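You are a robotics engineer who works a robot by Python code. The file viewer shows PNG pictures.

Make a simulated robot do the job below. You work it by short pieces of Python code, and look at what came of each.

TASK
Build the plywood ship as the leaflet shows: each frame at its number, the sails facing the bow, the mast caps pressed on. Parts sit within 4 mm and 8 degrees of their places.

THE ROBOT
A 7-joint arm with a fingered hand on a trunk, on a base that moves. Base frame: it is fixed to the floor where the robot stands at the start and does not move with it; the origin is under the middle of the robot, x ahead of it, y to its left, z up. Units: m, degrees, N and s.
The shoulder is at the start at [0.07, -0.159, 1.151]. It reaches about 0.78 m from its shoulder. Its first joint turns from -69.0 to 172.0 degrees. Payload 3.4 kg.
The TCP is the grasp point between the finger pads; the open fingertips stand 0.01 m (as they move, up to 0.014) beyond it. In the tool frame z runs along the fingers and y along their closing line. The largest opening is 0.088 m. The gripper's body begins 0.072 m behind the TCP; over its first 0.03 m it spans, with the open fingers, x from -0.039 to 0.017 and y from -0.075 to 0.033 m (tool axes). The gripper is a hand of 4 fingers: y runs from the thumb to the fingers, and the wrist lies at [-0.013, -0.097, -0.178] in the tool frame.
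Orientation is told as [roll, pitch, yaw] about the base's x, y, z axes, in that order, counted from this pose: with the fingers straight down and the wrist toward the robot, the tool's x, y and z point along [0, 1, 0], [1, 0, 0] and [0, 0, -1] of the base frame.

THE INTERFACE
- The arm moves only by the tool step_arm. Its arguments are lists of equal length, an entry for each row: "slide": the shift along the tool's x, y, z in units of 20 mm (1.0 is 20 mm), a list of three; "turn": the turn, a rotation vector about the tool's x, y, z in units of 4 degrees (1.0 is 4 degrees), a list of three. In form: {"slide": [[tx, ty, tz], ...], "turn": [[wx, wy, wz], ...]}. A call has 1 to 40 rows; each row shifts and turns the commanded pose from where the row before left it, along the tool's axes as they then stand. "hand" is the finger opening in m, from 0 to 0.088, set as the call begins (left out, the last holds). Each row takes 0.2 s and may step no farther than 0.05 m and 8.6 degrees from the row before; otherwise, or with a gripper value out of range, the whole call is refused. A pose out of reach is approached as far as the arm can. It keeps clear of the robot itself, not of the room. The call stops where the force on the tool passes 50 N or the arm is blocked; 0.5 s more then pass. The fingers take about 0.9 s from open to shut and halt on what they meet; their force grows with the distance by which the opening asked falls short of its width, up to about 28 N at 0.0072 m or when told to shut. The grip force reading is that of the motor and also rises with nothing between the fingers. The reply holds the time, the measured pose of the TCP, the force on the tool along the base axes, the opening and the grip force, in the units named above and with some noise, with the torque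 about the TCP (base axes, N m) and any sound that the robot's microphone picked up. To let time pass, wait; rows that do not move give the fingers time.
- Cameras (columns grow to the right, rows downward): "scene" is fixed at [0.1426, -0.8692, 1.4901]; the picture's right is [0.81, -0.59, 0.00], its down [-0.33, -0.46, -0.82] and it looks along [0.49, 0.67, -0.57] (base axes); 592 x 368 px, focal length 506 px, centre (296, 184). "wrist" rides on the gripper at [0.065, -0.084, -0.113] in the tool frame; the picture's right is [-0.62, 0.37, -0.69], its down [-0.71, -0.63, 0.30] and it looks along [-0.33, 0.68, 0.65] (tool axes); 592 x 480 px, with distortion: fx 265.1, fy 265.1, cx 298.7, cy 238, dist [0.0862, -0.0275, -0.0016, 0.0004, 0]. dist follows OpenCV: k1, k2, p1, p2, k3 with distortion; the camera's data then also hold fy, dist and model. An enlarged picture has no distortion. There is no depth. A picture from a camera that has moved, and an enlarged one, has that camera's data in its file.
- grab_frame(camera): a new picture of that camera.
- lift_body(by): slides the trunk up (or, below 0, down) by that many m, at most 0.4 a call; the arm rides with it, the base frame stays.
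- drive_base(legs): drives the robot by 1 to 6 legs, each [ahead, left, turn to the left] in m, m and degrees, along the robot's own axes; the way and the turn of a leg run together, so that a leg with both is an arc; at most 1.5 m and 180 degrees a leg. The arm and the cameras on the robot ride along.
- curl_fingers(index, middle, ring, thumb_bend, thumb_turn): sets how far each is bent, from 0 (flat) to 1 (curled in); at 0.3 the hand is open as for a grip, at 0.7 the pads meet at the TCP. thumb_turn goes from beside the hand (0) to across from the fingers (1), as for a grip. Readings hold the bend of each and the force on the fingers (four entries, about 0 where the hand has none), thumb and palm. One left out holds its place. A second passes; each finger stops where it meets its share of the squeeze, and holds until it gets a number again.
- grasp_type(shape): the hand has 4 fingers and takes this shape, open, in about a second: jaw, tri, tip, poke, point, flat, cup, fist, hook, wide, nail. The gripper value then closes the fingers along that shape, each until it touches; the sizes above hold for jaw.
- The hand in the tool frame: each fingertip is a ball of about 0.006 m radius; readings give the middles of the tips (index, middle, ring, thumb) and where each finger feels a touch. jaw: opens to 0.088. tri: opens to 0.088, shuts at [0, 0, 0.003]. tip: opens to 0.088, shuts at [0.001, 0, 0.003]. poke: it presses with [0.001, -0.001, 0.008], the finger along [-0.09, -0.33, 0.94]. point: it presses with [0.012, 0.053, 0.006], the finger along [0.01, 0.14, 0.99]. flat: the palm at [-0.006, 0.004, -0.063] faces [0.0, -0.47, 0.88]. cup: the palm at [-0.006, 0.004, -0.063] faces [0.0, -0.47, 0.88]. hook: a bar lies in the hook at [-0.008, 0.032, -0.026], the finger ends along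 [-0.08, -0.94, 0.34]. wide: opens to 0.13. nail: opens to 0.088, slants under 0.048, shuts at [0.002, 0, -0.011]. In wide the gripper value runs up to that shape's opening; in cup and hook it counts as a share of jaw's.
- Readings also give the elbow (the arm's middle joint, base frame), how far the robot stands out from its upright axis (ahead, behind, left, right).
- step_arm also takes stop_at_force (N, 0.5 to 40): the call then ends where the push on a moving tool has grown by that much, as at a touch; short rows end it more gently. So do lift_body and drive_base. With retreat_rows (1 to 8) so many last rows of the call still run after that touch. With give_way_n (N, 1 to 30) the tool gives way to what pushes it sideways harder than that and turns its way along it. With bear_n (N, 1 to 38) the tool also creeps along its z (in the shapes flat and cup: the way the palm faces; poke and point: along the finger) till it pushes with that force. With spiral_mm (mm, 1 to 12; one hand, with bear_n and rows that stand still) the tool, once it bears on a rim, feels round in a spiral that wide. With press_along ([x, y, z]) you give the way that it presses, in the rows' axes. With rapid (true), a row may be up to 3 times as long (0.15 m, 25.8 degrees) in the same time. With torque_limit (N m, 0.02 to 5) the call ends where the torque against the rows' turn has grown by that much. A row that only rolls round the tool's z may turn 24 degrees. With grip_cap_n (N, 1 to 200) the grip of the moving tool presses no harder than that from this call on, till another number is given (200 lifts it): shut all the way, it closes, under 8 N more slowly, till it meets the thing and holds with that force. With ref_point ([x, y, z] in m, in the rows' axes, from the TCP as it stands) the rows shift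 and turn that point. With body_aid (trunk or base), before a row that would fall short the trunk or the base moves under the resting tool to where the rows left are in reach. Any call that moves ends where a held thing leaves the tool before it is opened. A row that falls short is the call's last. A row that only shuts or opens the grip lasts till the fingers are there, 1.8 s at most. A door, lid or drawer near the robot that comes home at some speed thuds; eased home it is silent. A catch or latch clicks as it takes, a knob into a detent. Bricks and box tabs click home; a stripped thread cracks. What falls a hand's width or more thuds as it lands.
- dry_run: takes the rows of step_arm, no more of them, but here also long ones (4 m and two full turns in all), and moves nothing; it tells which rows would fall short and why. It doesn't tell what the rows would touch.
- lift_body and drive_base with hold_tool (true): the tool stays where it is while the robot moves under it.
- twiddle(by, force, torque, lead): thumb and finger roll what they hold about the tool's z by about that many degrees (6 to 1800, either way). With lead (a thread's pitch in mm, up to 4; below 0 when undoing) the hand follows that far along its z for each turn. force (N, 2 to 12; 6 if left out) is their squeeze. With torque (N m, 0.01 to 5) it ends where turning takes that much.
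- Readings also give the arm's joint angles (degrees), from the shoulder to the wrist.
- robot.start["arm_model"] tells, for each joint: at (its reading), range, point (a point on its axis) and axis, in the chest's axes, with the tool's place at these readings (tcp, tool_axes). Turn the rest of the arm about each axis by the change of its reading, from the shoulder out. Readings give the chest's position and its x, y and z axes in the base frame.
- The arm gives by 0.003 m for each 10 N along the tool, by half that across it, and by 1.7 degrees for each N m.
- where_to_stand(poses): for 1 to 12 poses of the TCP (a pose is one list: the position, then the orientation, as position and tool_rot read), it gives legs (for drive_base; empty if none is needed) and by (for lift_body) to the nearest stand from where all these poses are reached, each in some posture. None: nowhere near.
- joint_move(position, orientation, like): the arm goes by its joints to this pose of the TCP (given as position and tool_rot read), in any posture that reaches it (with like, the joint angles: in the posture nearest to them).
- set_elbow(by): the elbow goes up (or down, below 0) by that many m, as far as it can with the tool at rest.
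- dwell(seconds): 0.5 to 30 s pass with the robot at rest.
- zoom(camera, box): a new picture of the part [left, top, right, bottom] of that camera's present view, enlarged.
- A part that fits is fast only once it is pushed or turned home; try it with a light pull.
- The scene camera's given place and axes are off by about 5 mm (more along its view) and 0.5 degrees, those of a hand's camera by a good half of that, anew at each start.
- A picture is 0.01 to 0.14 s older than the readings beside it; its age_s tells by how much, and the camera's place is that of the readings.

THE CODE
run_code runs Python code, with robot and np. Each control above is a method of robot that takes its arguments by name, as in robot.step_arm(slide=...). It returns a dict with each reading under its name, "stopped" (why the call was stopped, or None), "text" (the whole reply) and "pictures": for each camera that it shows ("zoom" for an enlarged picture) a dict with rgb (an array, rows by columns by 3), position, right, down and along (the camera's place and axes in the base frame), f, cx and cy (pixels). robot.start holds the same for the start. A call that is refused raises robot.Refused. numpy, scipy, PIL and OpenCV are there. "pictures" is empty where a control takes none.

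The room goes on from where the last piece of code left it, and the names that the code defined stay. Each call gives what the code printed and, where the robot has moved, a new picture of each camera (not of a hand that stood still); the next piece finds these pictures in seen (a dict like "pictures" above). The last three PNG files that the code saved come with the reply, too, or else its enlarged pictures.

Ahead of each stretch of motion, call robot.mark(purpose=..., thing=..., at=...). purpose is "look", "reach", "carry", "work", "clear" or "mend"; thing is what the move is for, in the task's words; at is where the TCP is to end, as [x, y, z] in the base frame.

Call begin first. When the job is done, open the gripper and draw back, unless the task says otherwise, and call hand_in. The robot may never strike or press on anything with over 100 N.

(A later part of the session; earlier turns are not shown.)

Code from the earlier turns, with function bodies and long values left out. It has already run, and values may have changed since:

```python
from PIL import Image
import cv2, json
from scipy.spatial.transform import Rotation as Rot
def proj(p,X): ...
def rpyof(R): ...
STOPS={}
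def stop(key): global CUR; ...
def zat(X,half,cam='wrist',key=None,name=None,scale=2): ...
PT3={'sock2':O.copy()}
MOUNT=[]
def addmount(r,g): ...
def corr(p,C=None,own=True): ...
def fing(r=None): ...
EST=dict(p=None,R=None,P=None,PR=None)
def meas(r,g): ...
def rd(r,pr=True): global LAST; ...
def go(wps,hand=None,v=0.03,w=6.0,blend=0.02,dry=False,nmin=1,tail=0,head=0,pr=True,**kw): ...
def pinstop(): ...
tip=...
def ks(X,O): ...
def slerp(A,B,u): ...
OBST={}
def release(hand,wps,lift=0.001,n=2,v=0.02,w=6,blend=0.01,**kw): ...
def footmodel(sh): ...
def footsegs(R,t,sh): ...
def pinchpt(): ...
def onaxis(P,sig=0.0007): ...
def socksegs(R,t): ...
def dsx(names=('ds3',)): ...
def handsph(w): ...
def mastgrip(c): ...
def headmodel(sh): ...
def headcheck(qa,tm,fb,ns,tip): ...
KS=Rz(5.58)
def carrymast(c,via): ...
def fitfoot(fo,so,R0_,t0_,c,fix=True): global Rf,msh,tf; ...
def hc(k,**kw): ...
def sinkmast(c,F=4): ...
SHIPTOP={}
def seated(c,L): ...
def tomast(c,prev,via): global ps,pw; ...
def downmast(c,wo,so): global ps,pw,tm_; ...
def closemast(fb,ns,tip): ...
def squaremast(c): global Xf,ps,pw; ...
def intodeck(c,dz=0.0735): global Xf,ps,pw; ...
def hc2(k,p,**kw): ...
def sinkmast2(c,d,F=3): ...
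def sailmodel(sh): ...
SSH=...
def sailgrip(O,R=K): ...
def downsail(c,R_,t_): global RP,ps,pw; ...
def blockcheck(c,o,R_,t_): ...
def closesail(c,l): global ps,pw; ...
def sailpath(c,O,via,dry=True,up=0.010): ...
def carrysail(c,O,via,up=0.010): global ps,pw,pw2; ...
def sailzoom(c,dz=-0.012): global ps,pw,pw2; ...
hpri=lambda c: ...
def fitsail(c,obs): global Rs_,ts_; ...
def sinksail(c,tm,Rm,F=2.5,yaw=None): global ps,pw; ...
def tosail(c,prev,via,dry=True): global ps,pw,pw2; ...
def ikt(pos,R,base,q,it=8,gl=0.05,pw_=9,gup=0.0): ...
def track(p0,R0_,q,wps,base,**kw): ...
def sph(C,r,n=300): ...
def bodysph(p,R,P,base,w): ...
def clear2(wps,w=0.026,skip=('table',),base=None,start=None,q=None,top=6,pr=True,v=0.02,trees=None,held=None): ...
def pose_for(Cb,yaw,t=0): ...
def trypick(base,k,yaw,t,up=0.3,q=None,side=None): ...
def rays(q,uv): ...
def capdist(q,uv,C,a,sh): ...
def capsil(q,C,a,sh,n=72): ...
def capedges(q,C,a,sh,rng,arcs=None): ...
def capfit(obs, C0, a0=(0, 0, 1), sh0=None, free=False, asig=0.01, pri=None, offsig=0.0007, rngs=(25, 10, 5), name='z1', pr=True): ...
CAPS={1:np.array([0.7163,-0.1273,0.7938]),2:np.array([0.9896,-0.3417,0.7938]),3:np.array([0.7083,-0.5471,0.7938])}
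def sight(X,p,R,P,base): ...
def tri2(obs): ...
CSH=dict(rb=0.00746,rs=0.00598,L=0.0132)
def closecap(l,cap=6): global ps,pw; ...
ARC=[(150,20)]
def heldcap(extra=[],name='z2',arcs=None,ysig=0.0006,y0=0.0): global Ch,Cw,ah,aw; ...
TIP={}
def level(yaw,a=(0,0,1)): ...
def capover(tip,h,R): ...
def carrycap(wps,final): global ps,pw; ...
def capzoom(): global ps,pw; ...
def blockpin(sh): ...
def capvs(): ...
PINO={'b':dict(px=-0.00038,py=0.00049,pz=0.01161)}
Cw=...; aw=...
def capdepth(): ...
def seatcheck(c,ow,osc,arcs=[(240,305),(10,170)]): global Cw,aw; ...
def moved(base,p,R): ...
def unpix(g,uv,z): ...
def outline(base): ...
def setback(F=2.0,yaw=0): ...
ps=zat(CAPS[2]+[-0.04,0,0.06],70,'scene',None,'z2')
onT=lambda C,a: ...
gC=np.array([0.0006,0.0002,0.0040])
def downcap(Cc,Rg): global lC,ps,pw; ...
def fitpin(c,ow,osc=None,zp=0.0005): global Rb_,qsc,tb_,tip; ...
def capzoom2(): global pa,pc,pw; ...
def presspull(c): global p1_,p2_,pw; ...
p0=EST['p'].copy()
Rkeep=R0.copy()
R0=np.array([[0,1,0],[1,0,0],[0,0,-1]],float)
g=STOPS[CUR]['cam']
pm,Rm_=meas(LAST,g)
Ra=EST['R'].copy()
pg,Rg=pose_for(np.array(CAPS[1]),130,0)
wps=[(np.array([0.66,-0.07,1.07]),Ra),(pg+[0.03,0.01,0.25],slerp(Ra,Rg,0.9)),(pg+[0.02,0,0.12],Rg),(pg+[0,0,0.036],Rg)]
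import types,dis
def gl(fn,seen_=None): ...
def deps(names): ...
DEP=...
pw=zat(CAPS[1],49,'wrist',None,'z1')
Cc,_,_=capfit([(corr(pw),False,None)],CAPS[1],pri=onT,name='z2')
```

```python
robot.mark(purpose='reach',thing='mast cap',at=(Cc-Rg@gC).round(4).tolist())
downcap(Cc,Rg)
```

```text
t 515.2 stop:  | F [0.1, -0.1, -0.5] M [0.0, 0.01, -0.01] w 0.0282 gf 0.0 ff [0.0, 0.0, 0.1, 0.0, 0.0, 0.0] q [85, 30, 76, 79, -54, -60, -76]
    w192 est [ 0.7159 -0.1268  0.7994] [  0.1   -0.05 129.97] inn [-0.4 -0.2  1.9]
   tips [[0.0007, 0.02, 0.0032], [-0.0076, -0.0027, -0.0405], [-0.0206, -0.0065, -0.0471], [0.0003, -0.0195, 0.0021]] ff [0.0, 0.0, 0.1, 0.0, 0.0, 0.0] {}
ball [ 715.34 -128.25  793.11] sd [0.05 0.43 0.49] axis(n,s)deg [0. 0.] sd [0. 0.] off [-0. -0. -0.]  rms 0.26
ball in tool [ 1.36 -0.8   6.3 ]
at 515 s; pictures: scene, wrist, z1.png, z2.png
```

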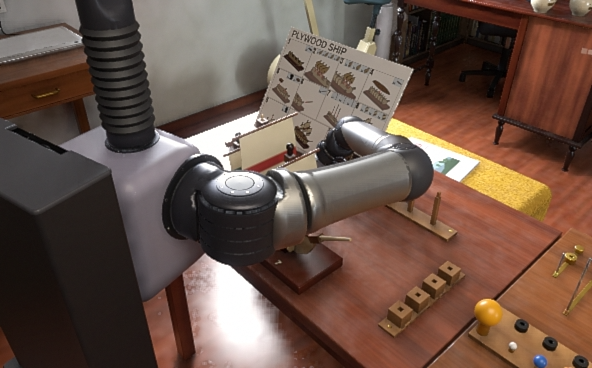

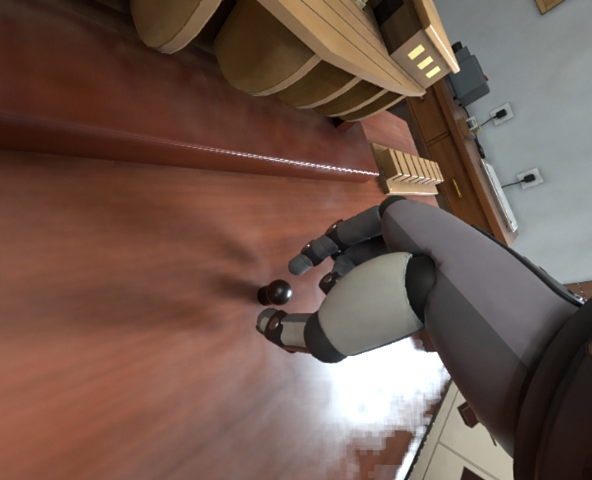

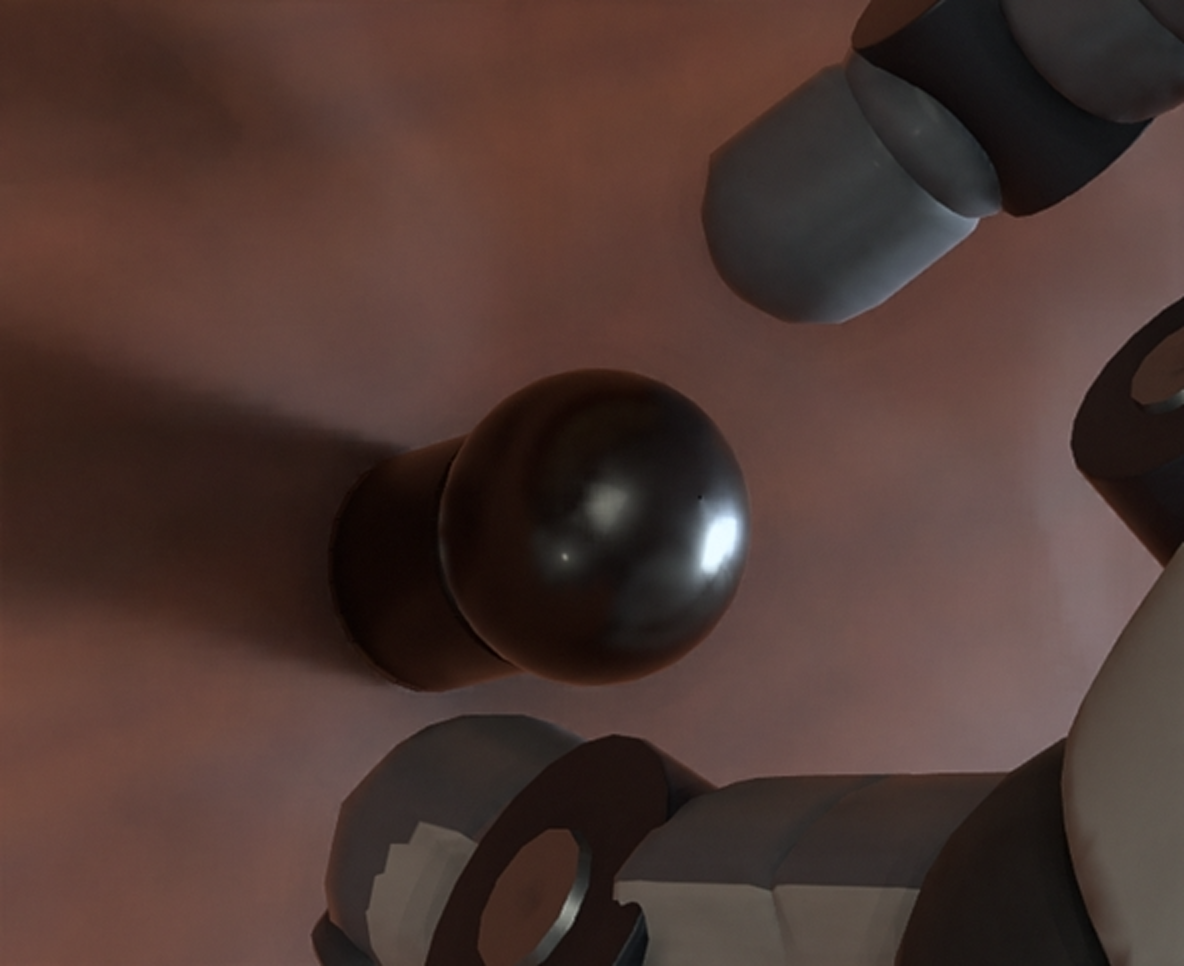

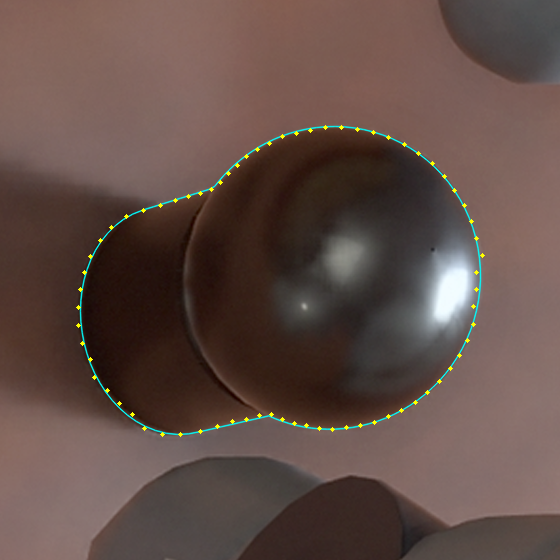

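```python
ah=EST['R'].T@np.array([0,0,1.]); closecap(gC+(lC-gC)*0.75); Ch=gC.copy(); heldcap()
```

```text
t 517.6 stop:  | F [-0.4, 0.0, -0.3] M [0.0, 0.01, 0.01] w 0.0102 gf 6.3 ff [5.9, 0.0, 0.1, 0.0, 6.0, 0.0] q [85, 30, 76, 79, -54, -59, -76]
   extra {'mean force': [0.11, 0.2, 0.21], 'touch': [[0.0002, 0.0071, 0.0042], None, None, [0.0, -0.0067, 0.0032]]}
    w194 est [ 0.7159 -0.1277  0.7976] [  0.12  -0.05 129.93] inn [-0.1  0.  -0.1]
   tips [[0.0011, 0.0099, 0.0039], [-0.0064, -0.0027, -0.0458], [-0.0207, -0.0061, -0.0516], [0.0001, -0.0108, 0.0019]] ff [5.9, 0.0, 0.1, 0.0, 6.0, 0.0] {'touch': [[0.0002, 0.0071, 0.0042], None, None, [0.0, -0.0067, 0.0032]]}
ball [ 715.25 -128.22  793.59] sd [0.08 0.6  0.62] axis(n,s)deg [-1.5  2. ] sd [1.3 0.6] off [ 0. -0. -0.]  rms 0.28
in tool: ball [ 0.79 -0.01  4.  ] axis xy deg [0.2 2.6]
at 518 s; pictures: scene, wrist, z1.png, z2.png
```

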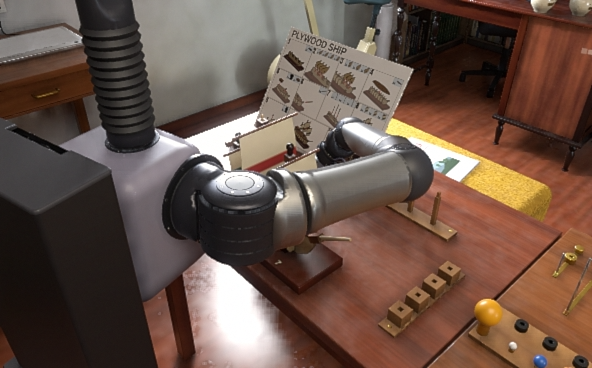

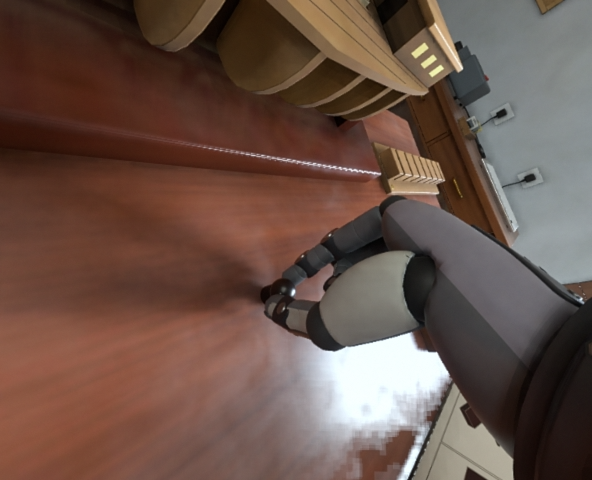

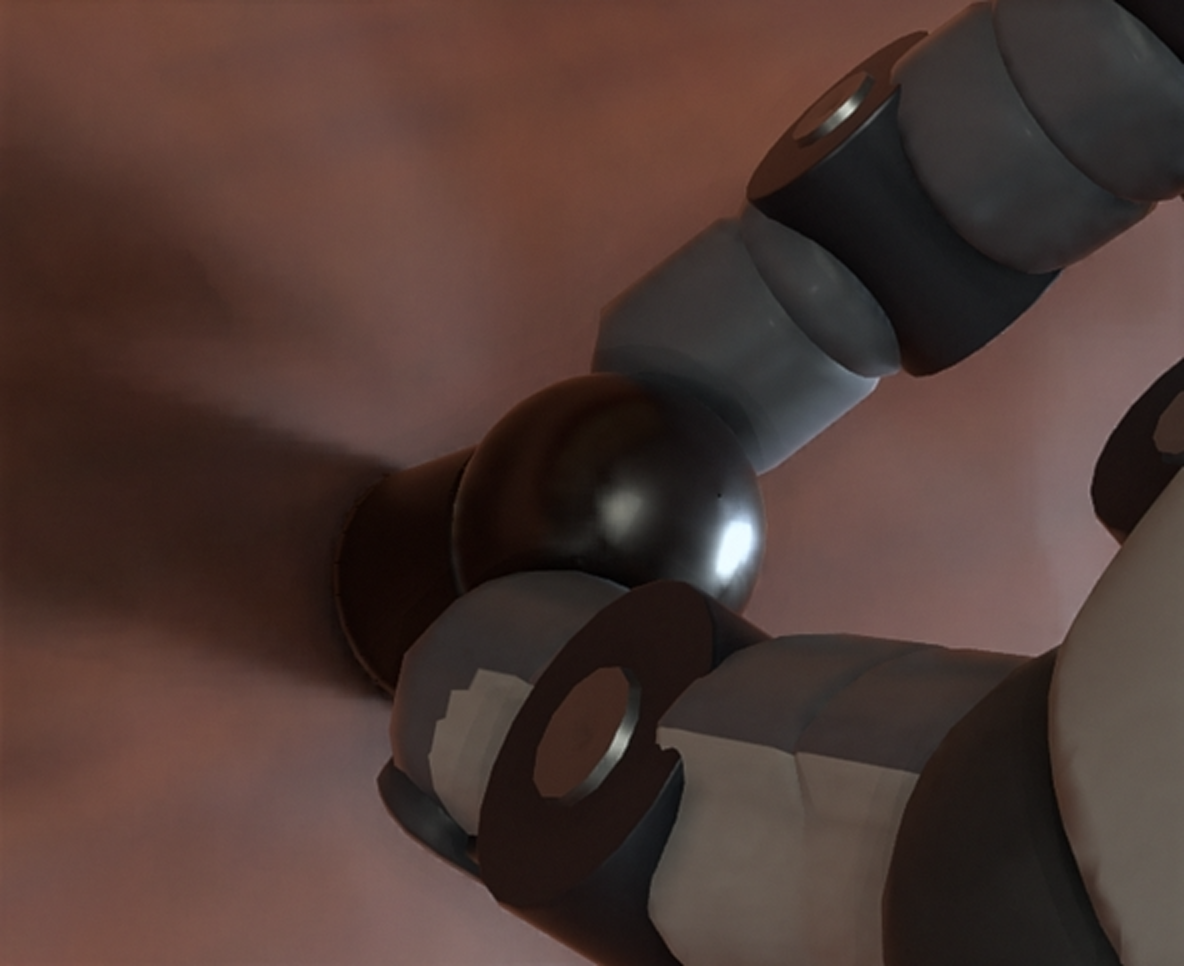

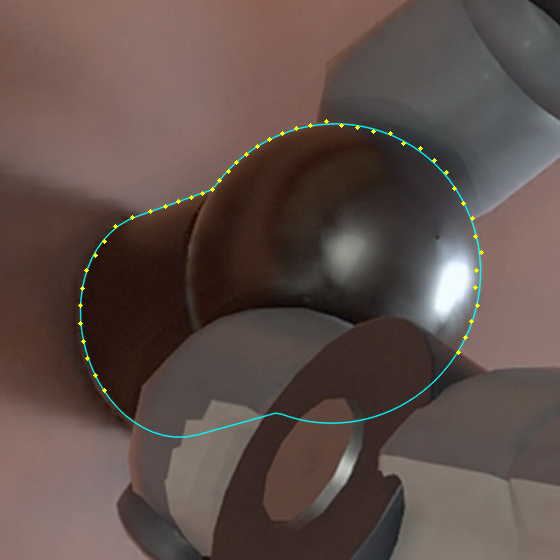

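```python
p0=EST['p'].copy(); Ra=EST['R'].copy()
for yw in (110,100,120):
    Rp=level(yw); ph=capover(TIP['r'],0.007,Rp); print(yw,ph,rpyof(Rp))
    wps=[(p0+[0,0,0.04],Ra),(p0+[0.015,0,0.12],Ra),(p0+[0,0,0.31],slerp(Ra,Rp,0.6)),(ph+[0.04,0.01,0.02],Rp),(ph,Rp)]
    held=np.array([Ch-ah*CSH['L'],Ch])
    clear2(wps,0.010,held=held,top=8)
    go(wps,v=0.03,w=6.5,blend=0.02,dry=True)
print(list(OBST.keys()))
```

```text
110 [ 0.581  -0.1765  1.1001] [  0.2115  -2.5897 109.9952]
err 0.0000 margin 25 q [126, 51, 86, 118, -43, -63, -23] el [0.6, -0.55, 1.21] | shipr 7 (held 0.96), rsail 19 (held 0.96), hull 58 (indM 0.00), bsail 58 (cam 0.00), board 64 (indP 0.00), rpost 70 (wrist 0.00), shipb 71 (thumb 0.96), gsail 76 (indM 0.08)
18 every row is in reach

100 [ 0.581  -0.1767  1.1001] [ 0.2115 -2.5897 99.9952]
err 0.0000 margin 22 q [130, 52, 84, 122, -48, -60, -11] el [0.59, -0.56, 1.21] | shipr 7 (held 0.96), rsail 19 (held 0.96), hull 58 (indM 0.00), bsail 58 (cam 0.00), board 64 (indP 0.00), rpost 70 (wrist 0.00), shipb 71 (thumb 0.96), gsail 76 (indM 0.08)
18 every row is in reach

120 [ 0.5809 -0.1764  1.1001] [  0.2115  -2.5897 119.9952]
err 0.0000 margin 29 q [123, 48, 89, 114, -39, -68, -34] el [0.61, -0.54, 1.2] | shipr 7 (held 0.96), rsail 19 (held 0.96), hull 58 (indM 0.00), bsail 58 (cam 0.00), board 64 (indP 0.00), rpost 70 (wrist 0.00), shipb 72 (thumb 0.96), gsail 76 (indM 0.08)
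18 every row is in reach

['gpost', 'bpost', 'rpost', 'holder', 'leaf', 'hull', 'board', 'capstan', 'cabin', 'table', 'bowsprit', 'shipg', 'shipb', 'shipr', 'gsail', 'rsail', 'bsail', 'sun', 'orr']
at 518 s; pictures: scene, wrist
```

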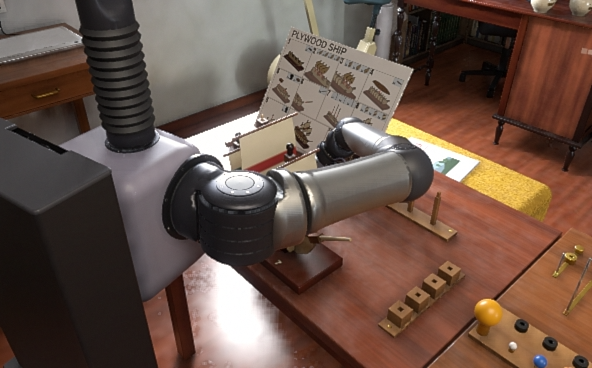

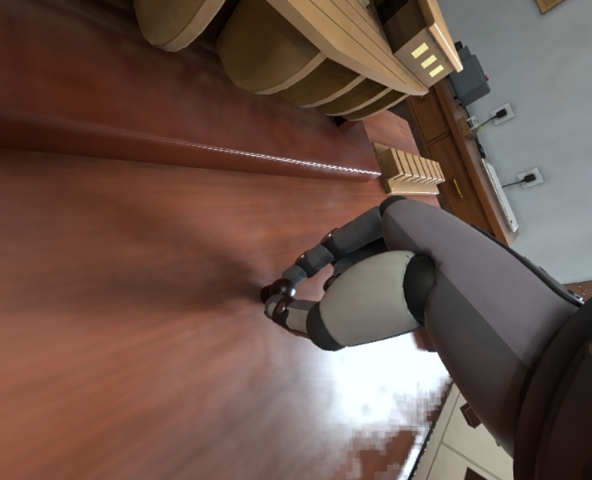

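```python
Rp=level(110); ph=capover(TIP['r'],0.007,Rp)
wps=[(p0+[0,0,0.04],Ra),(p0+[0.015,0,0.12],Ra),(p0+[0,0,0.31],slerp(Ra,Rp,0.6)),(ph+[0.04,0.01,0.02],Rp),(ph,Rp)]
carrycap(wps,ph-[0,0,0.016])
```

```text
21
t 522.3 stop:  | F [0.5, -0.2, 0.7] M [0.01, -0.03, 0.01] w 0.0097 gf 6.1 ff [5.4, 0.0, 0.1, 0.0, 5.4, 0.0] q [124, 51, 90, 119, -45, -64, -21]
   extra {'touch': [[0.0008, 0.006, 0.0037], None, None, [0.0005, -0.0074, 0.0027]]}
    w195 est [ 0.5804 -0.1769  1.1   ] [ -0.25  -2.61 110.23] inn [-1.  -0.6 -0.3]
   tips [[0.001, 0.0104, 0.003], [-0.0061, -0.0021, -0.0487], [-0.0216, -0.0041, -0.0541], [0.0007, -0.0111, 0.0013]] ff [5.4, 0.0, 0.1, 0.0, 5.4, 0.0] {'touch': [[0.0008, 0.006, 0.0037], None, None, [0.0005, -0.0074, 0.0027]]}
[0.6053, -0.5503, 1.1996]
at 522 s; pictures: scene, wrist, z1.png, z2.png
```

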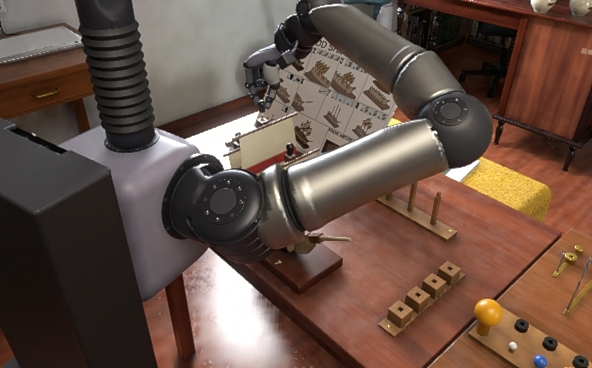

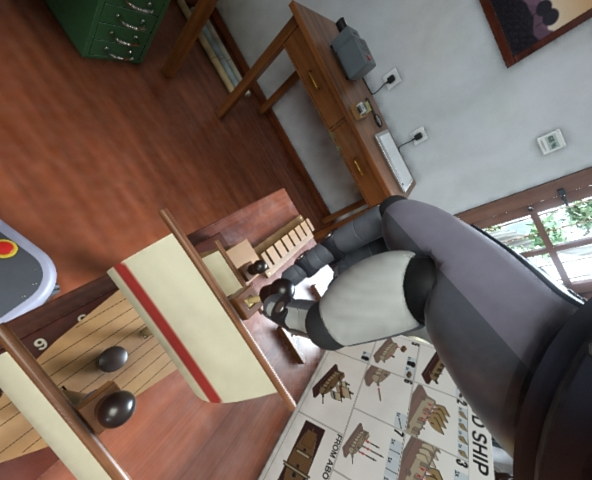

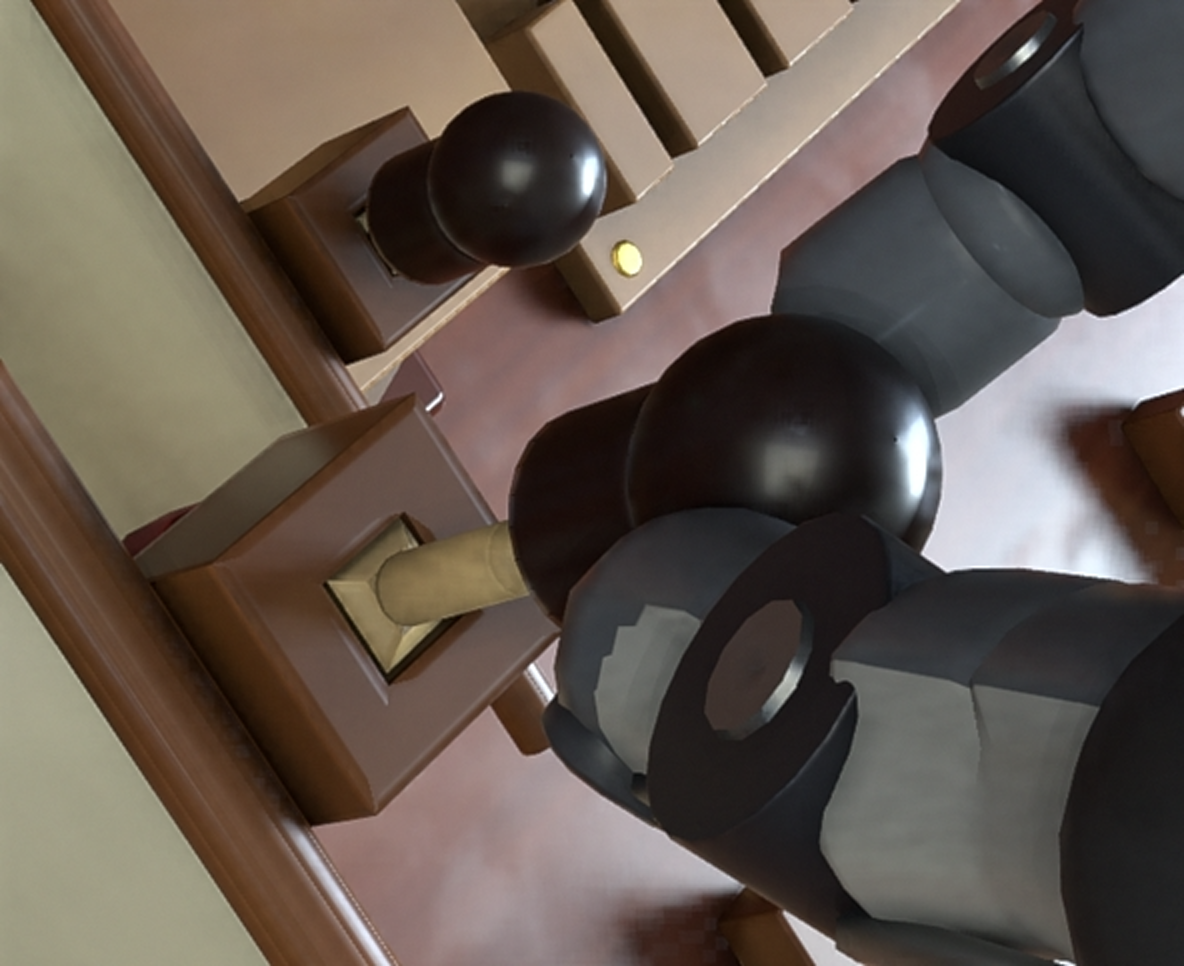

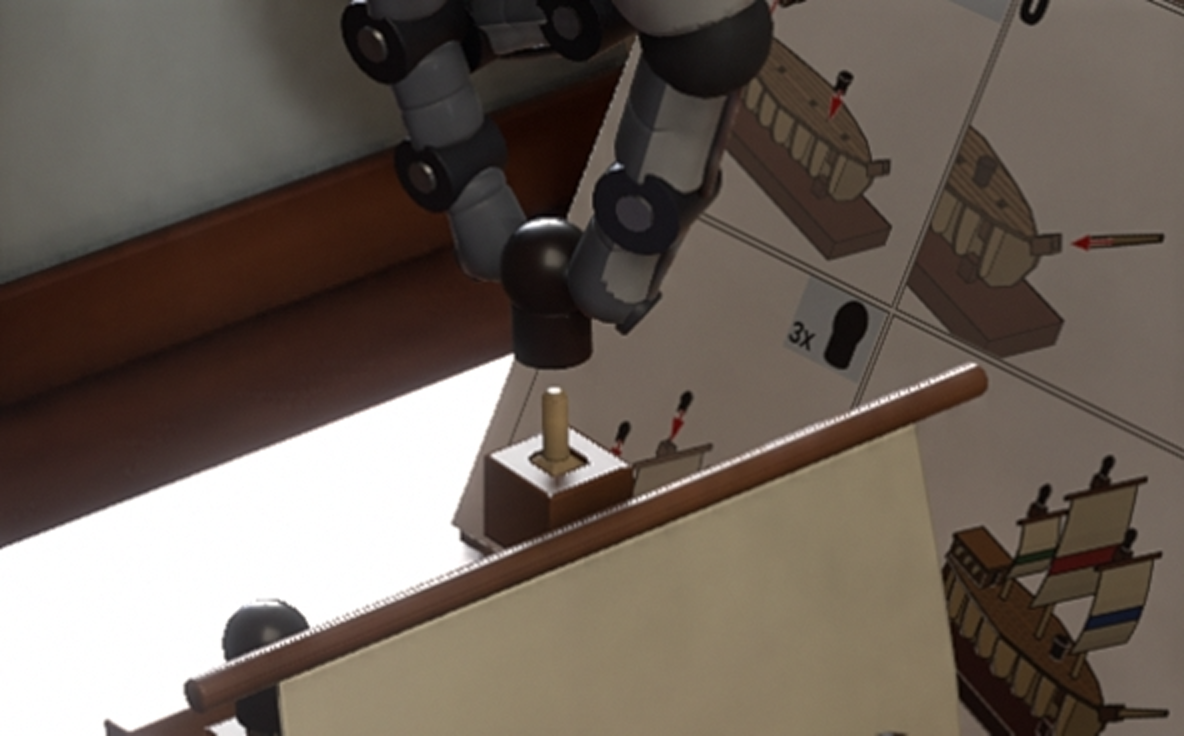

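```python
print(SSH['r'],PINO,SHIPTOP,ARC)
Rb0=KS@Rot.from_rotvec([0.058,0,0]).as_matrix(); sh0=dict(SSH['r'],px=0,py=0.0005,pz=0.0116)
B=blockpin(sh0)
qa=corr(pw); qs=corr(ps)
for k,v in B.items():
    X=TIP['r']-[0,0,0.012]+Rb0@np.array(v); print(k,proj(qa,X).round(),proj(qs,X).round())
print(pw['rgb'].shape,pw['scale'])
```

```text
{'a': np.float64(0.00797739914667071), 'L': np.float64(0.013687964984312215), 'h': np.float64(0.0032740626321713135), 'yl': np.float64(0.07554896684314719), 'ys': np.float64(0.010914654379808934), 'yz': np.float64(0.006659438103561599), 'cw': np.float64(0.06987605755957198), 'cs': np.float64(0.017712598577856654), 'ch': np.float64(0.1342814010867952)} {'b': {'px': np.float64(-0.0003905307306284556), 'py': np.float64(0.0004901713006160989), 'pz': np.float64(0.011607478630104395)}, 'g': {'px': np.float64(0.0001891564910621347), 'py': np.float64(0.0003710985954175515), 'pz': np.float64(0.011905410828722781)}} {'g': array([ 0.5721, -0.0959,  0.9958]), 'b': array([ 0.5869, -0.2474,  1.0358]), 'r': array([ 0.5796, -0.1717,  1.0758])} [(150, 20)]
Tnb [216. 571.] [552. 498.]
Bnb [ 85. 610.] [552. 577.]
Hnb [326. 591.] [557. 476.]
Tns [417. 399.] [485. 455.]
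Bns [285. 443.] [486. 534.]
Hns [407. 518.] [529. 458.]
Yn [-634. -487.] [197. 694.]
Cn [-1268.   247.] [ 280. 1399.]
Tfb [381. 820.] [635. 465.]
Bfb [243. 846.] [634. 544.]
Hfb [392. 691.] [591. 462.]
Tfs [570. 634.] [568. 423.]
Bfs [431. 667.] [567. 502.]
Hfs [471. 616.] [563. 445.]
Yf [ 928. 1845.] [979. 377.]
Cf [-218. 1694.] [ 947. 1072.]
tip [533. 565.] [558. 391.]
(483, 592, 3) 2
at 522 s; pictures: none, as the robot has not moved
```

```python
from PIL import ImageDraw
def cropg(p,box,k,name,step=20,gam=0.7):
    im=cv2.resize((255*(p['rgb']/255.)**gam).astype(np.uint8),None,fx=p['scale'],fy=p['scale'],interpolation=cv2.INTER_CUBIC)
    c=Image.fromarray(cv2.resize(im[box[1]:box[3],box[0]:box[2]],None,fx=k,fy=k,interpolation=cv2.INTER_CUBIC)); d=ImageDraw.Draw(c)
    for x in range(-(-box[0]//step)*step,box[2],step):
        d.text(((x-box[0])*k,0),str(x),fill=(0,255,255))
        for y in range(-(-box[1]//step)*step,box[3],step):
            X,Y=(x-box[0])*k,(y-box[1])*k; d.ellipse([X-1,Y-1,X+1,Y+1],fill=(0,255,255))
    for y in range(-(-box[1]//step)*step,box[3],step): d.text((0,(y-box[1])*k),str(y),fill=(0,255,255))
    c.save(name+'.png')
cropg(pw,(120,360,620,860),2,'z1'); cropg(ps,(440,200,680,560),3,'z2')
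```

```text
at 522 s; pictures: z1.png, z2.png
```

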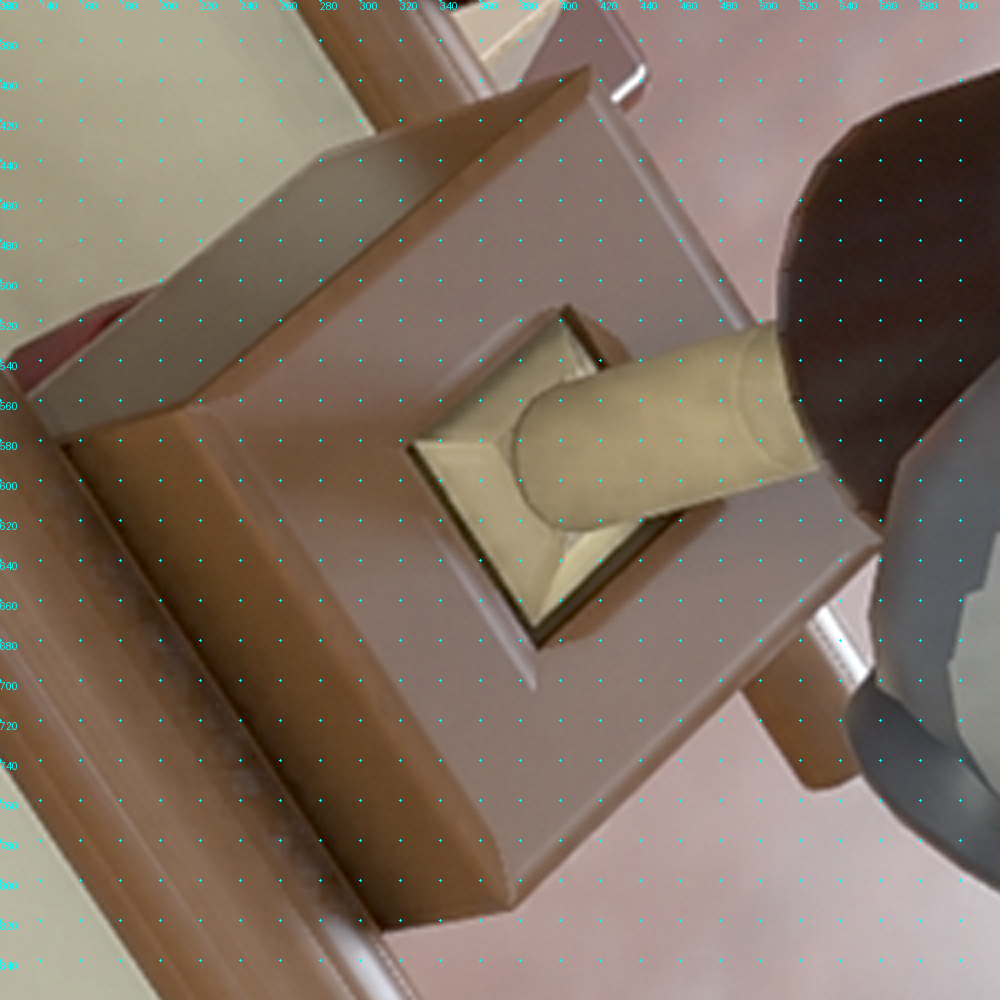

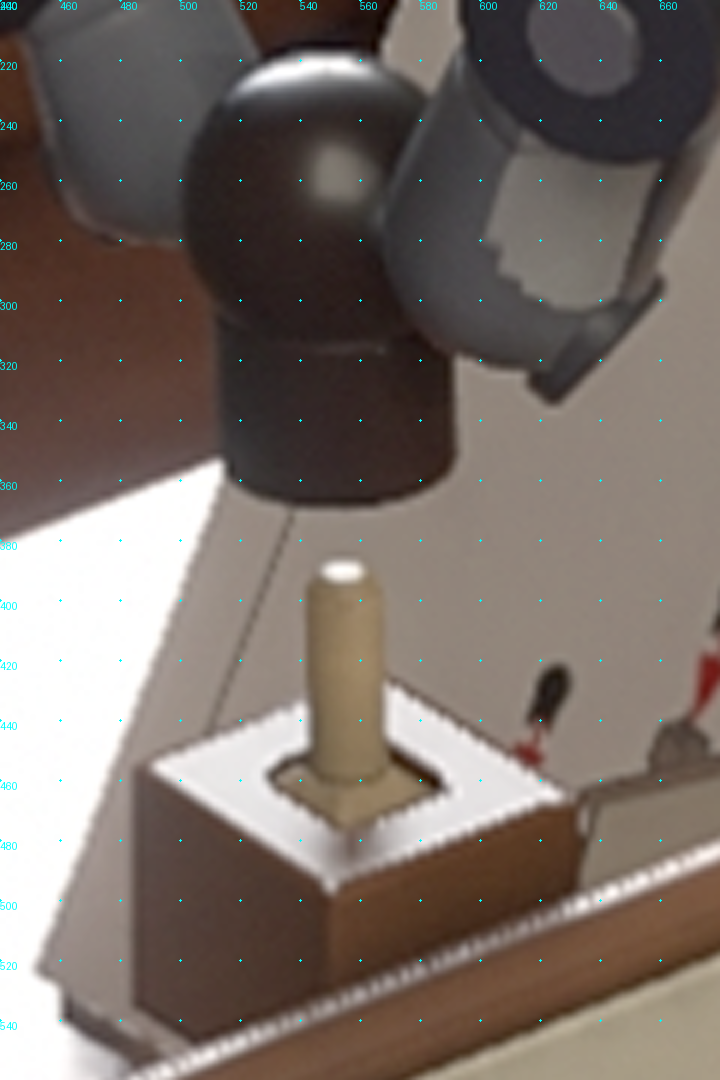

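```python
fitpin('r',dict(Tnb=(211,563),Tns=(415,392),Tfb=(376,814),Tfs=(563,629),Bns=(279,436),Hnb=(322,583),Hns=(403,511),Hfb=(389,685),tip=(527,556)),
 dict(Tnb=(550.5,496),Tns=(485,454),Tfb=(633,465),Tfs=(567,423),Bns=(485,534),Hns=(528,458),Hfb=(590,461.5),Hnb=(556,476),tip=(554,390.5),Yn=(197,694),Yf=(979,377)))
print(PINO['r'])
heldcap(y0=0.0002,name='z1'); capvs()
C2,a2,_=capfit([(corr(pw),False,ARC),(qsc,True,[(60,300)])],Cw,a0=aw,asig=15,offsig=0.0001,rngs=(12,8,4),name='z2')
print('2cam mouth vs tip',ks(C2-a2*CSH['L'],tip),np.degrees(KS.T@a2)[:2].round(1),'in tool',(EST['R'].T@(C2-EST['p'])*1000).round(2))
```

```text
fit t [ 579.63 -176.94 1064.15] sd [0.1  0.32 0.43] drot [-0.13 -0.   -0.08] sd [0.37 0.18 0.2 ] off [ 0.1 -0.  -0. ] {'a': np.float64(7.97), 'L': np.float64(13.69), 'px': np.float64(-0.13), 'py': np.float64(0.54), 'pz': np.float64(11.58)} rms 0.42 max 1.2
tip [ 579.52 -177.07 1075.75] vs earlier [-0.7 -0.4 -0. ] px [527. 555.]
scene shift [ 0.17 -0.12 -0.02]
{'px': np.float64(-0.0001275214761496242), 'py': np.float64(0.0005356456705465969), 'pz': np.float64(0.01158383543086555)}
ball [ 579.43 -176.83 1095.38] sd [0.16 0.61 0.6 ] axis(n,s)deg [1.2 2.5] sd [1.3 0.6] off [ 0.  0. -0.]  rms 0.17
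in tool: ball [0.94 0.16 4.6 ] axis xy deg [-2.   4.7]
mouth vs tip (n,s,z) [-0.3 -0.3  6.3] tilt [1.2 2.5]
ball [ 579.32 -177.37 1095.85] sd [0.1  0.3  0.27] axis(n,s)deg [0.9 1.7] sd [1.1 0.6] off [ 0.1 -0.1 -0.1]  rms 0.21
2cam mouth vs tip [-0.4 -0.7  6.8] [0.9 1.7] in tool [ 1.22 -0.29  4.11]
at 522 s; pictures: z1.png, z2.png
```

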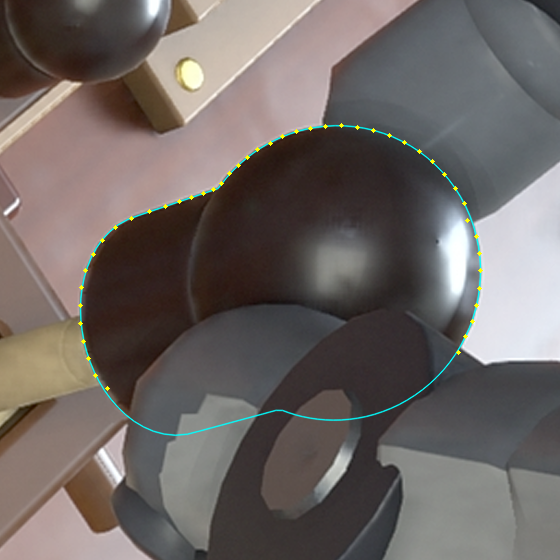

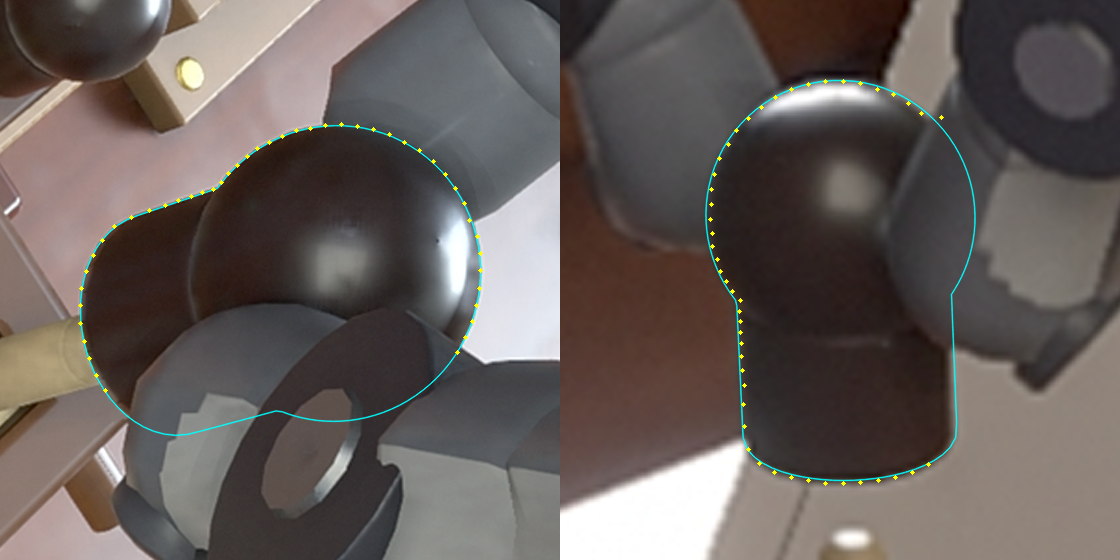

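```python
Cm=(Cw+C2)/2; am=(aw+a2)/2; am/=np.linalg.norm(am)
Ch=EST['R'].T@(Cm-EST['p']); ah=EST['R'].T@am
at_=KS@np.array([0,np.radians(-0.7),1.]); at_/=np.linalg.norm(at_)
v_=np.cross(am,at_); Rn=Rot.from_rotvec(v_/np.linalg.norm(v_)*np.arcsin(np.linalg.norm(v_))).as_matrix()@EST['R']
pn=capover(tip,0.0012,Rn)-KS@[0.0003,0.0001,0]; print(ks(pn,EST['p']),rpyof(Rn))
robot.mark(purpose='carry',thing='mast cap',at=(pn-[0,0,0.0105]).round(4).tolist())
go([(pn,Rn)],v=0.002,w=1.0,blend=0.0005); pinstop(); capzoom()
qa=corr(pw); qs=corr(ps)
B=blockpin(dict(SSH['r'],**PINO['r']))
for k in('Tnb','Tns','Tfb','Tfs','Bns','Hnb','Hns','Hfb','tip'):
    X=tb_+Rb_@B[k]; print(k,proj(qa,X).round(),proj(qs,X).round())
```

```text
[-0.2 -0.5 -5.3] [ -1.9785  -5.0587 110.3357]
t 524.0 stop:  | F [0.5, -0.6, -0.2] M [-0.02, 0.04, -0.01] w 0.0081 gf 6.0 ff [5.7, 0.0, 0.0, 0.0, 5.7, 0.0] q [123, 53, 90, 121, -46, -62, -22]
   extra {'touch': [[0.0009, 0.0066, 0.0036], None, None, [0.0008, -0.0078, 0.0029]]}
    w196 est [ 0.5801 -0.1776  1.0947] [ -1.9   -5.01 110.39] inn [-0.3 -0.7  0.1]
Tnb [267. 566.] [550. 461.]
Tns [463. 394.] [483. 419.]
Tfb [433. 824.] [633. 428.]
Tfs [614. 637.] [566. 387.]
Bns [314. 444.] [484. 498.]
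Hnb [376. 588.] [555. 439.]
Hns [454. 516.] [527. 422.]
Hfb [442. 692.] [589. 425.]
tip [594. 556.] [555. 354.]
at 524 s; pictures: scene, wrist, z1.png, z2.png
```

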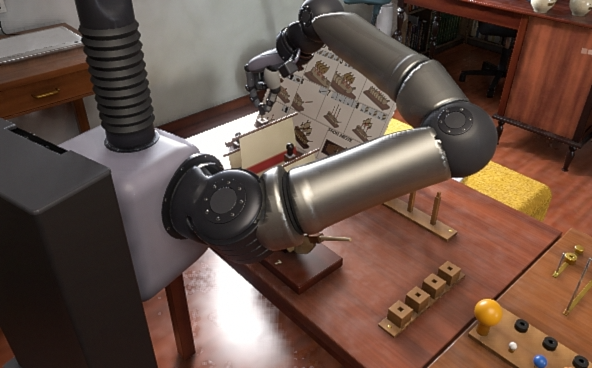

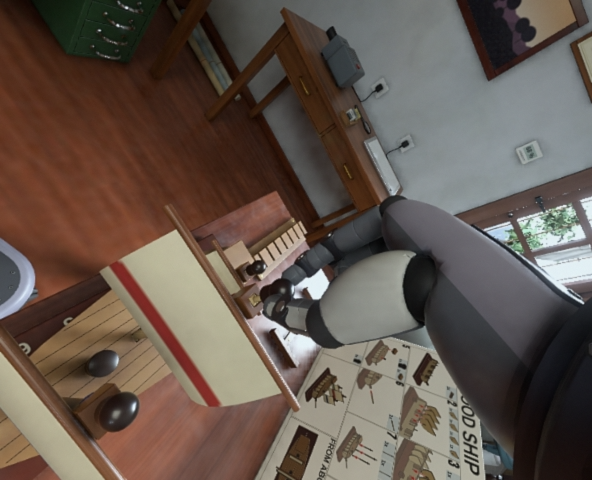

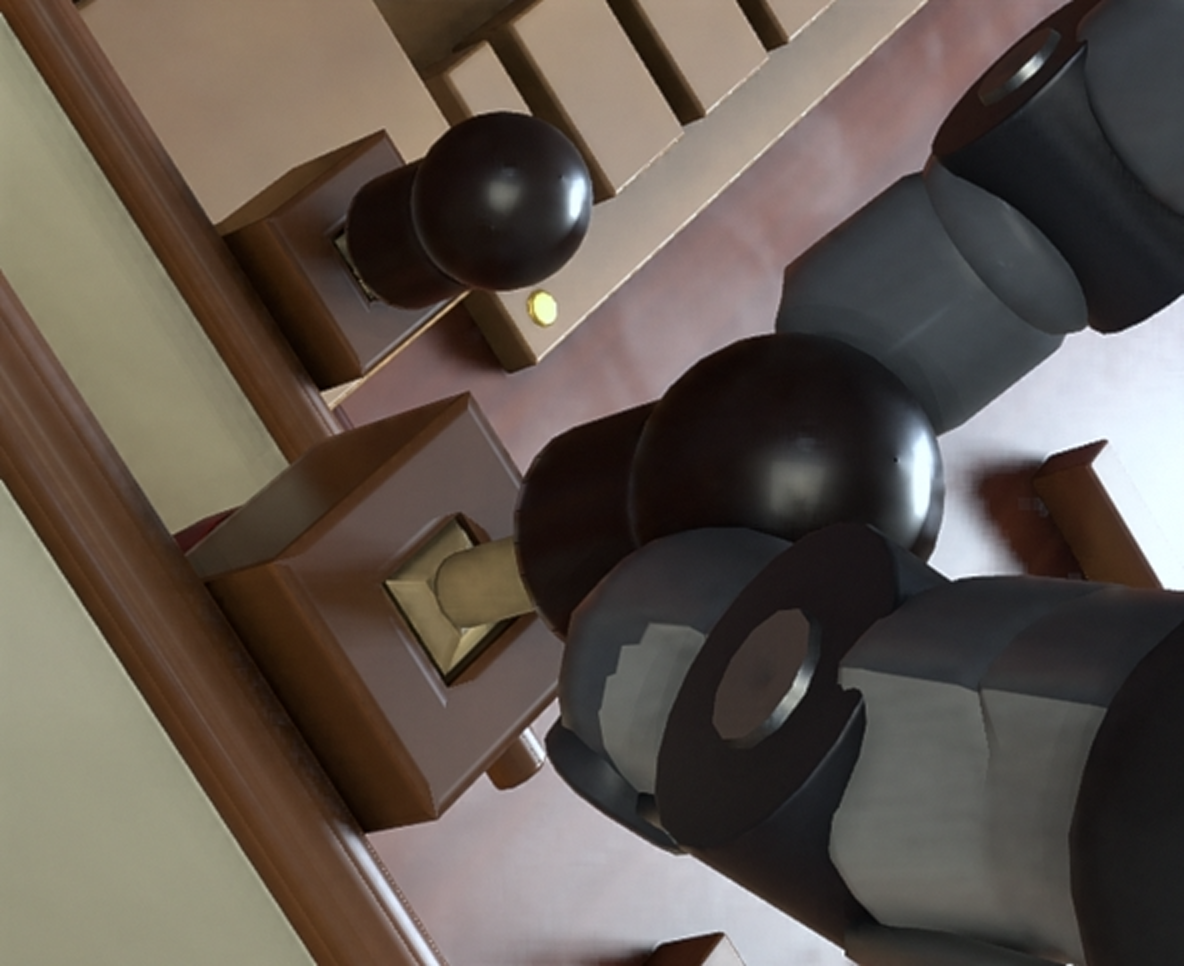

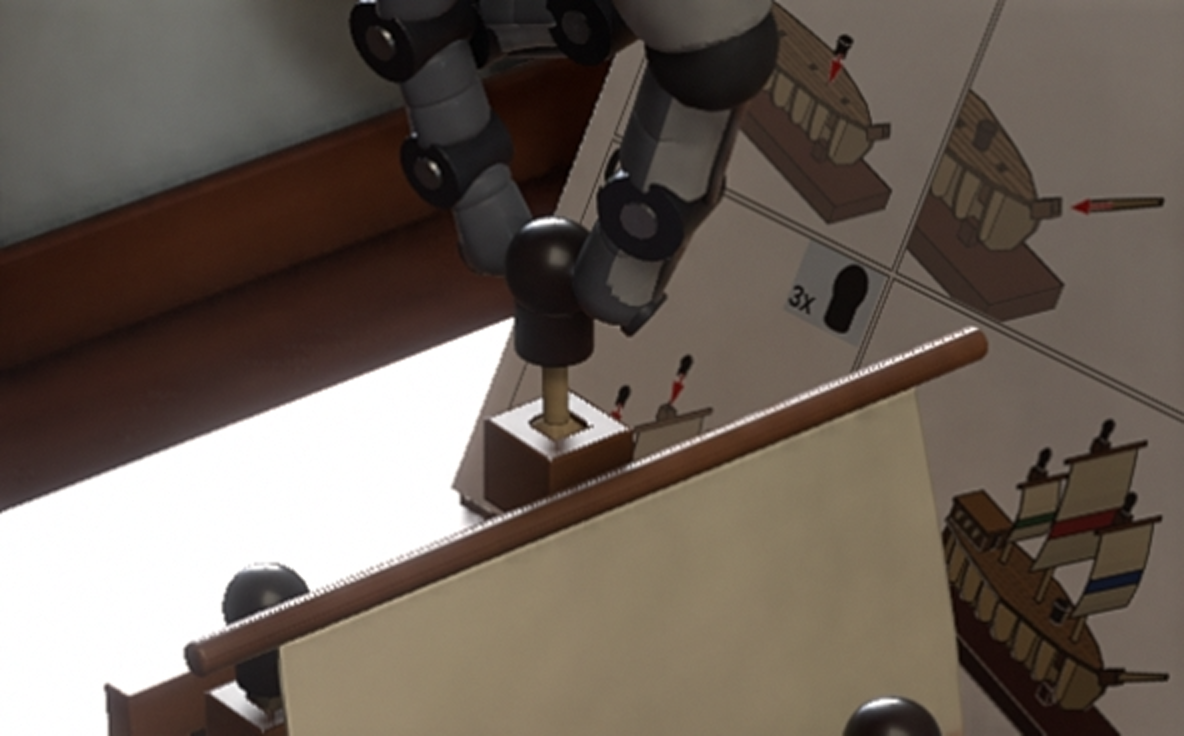

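```python
tip_prev=tip.copy()
fitpin('r',dict(Tnb=(273,560),Tns=(470,391),Tfb=(439,819),Bns=(321,441),Hnb=(382,582),Hns=(459,512),Hfb=(448,687)),
 dict(Tnb=(550.5,460),Tns=(484,418.5),Tfb=(633,428.5),Tfs=(567,387),Hns=(528,422),Hfb=(590,425),Hnb=(556,440),tip=(554.3,354.2),Yn=(197,657),Yf=(979,341)))
heldcap(y0=0.0,name='z1'); capvs()
C2,a2,_=capfit([(corr(pw),False,ARC),(qsc,True,[(60,290)])],Cw,a0=aw,asig=15,offsig=0.0001,rngs=(12,8,4),name='z2')
print('2cam mouth vs tip',ks(C2-a2*CSH['L'],tip),np.degrees(KS.T@a2)[:2].round(1),'in tool',(EST['R'].T@(C2-EST['p'])*1000).round(2))
```

```text
fit t [ 579.64 -176.43 1064.13] sd [0.11 0.35 0.42] drot [-0.15 -0.05 -0.15] sd [0.39 0.18 0.21] off [ 0.3 -0.2 -0.2] {'a': np.float64(7.98), 'L': np.float64(13.69), 'px': np.float64(-0.13), 'py': np.float64(0.54), 'pz': np.float64(11.58)} rms 0.38 max 0.9
tip [ 579.51 -176.54 1075.72] vs earlier [-0.6  0.1 -0.1] px [600. 551.]
scene shift [-0.07  0.12  0.12]
ball [ 579.16 -177.56 1090.19] sd [0.17 0.67 0.59] axis(n,s)deg [-0.1 -2.9] sd [1.2 0.6] off [ 0. -0.  0.]  rms 0.25
in tool: ball [ 1.02 -0.03  4.5 ] axis xy deg [-1.   2.2]
mouth vs tip (n,s,z) [-0.4 -0.3  1.1] tilt [-0.1 -2.9]
ball [ 579.04 -178.11 1090.64] sd [0.11 0.34 0.28] axis(n,s)deg [-0.4 -3.8] sd [1.  0.5] off [ 0.  -0.1 -0. ]  rms 0.27
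2cam mouth vs tip [-0.5 -0.6  1.6] [-0.4 -3.8] in tool [ 1.31 -0.47  4.  ]
at 524 s; pictures: z1.png, z2.png
```

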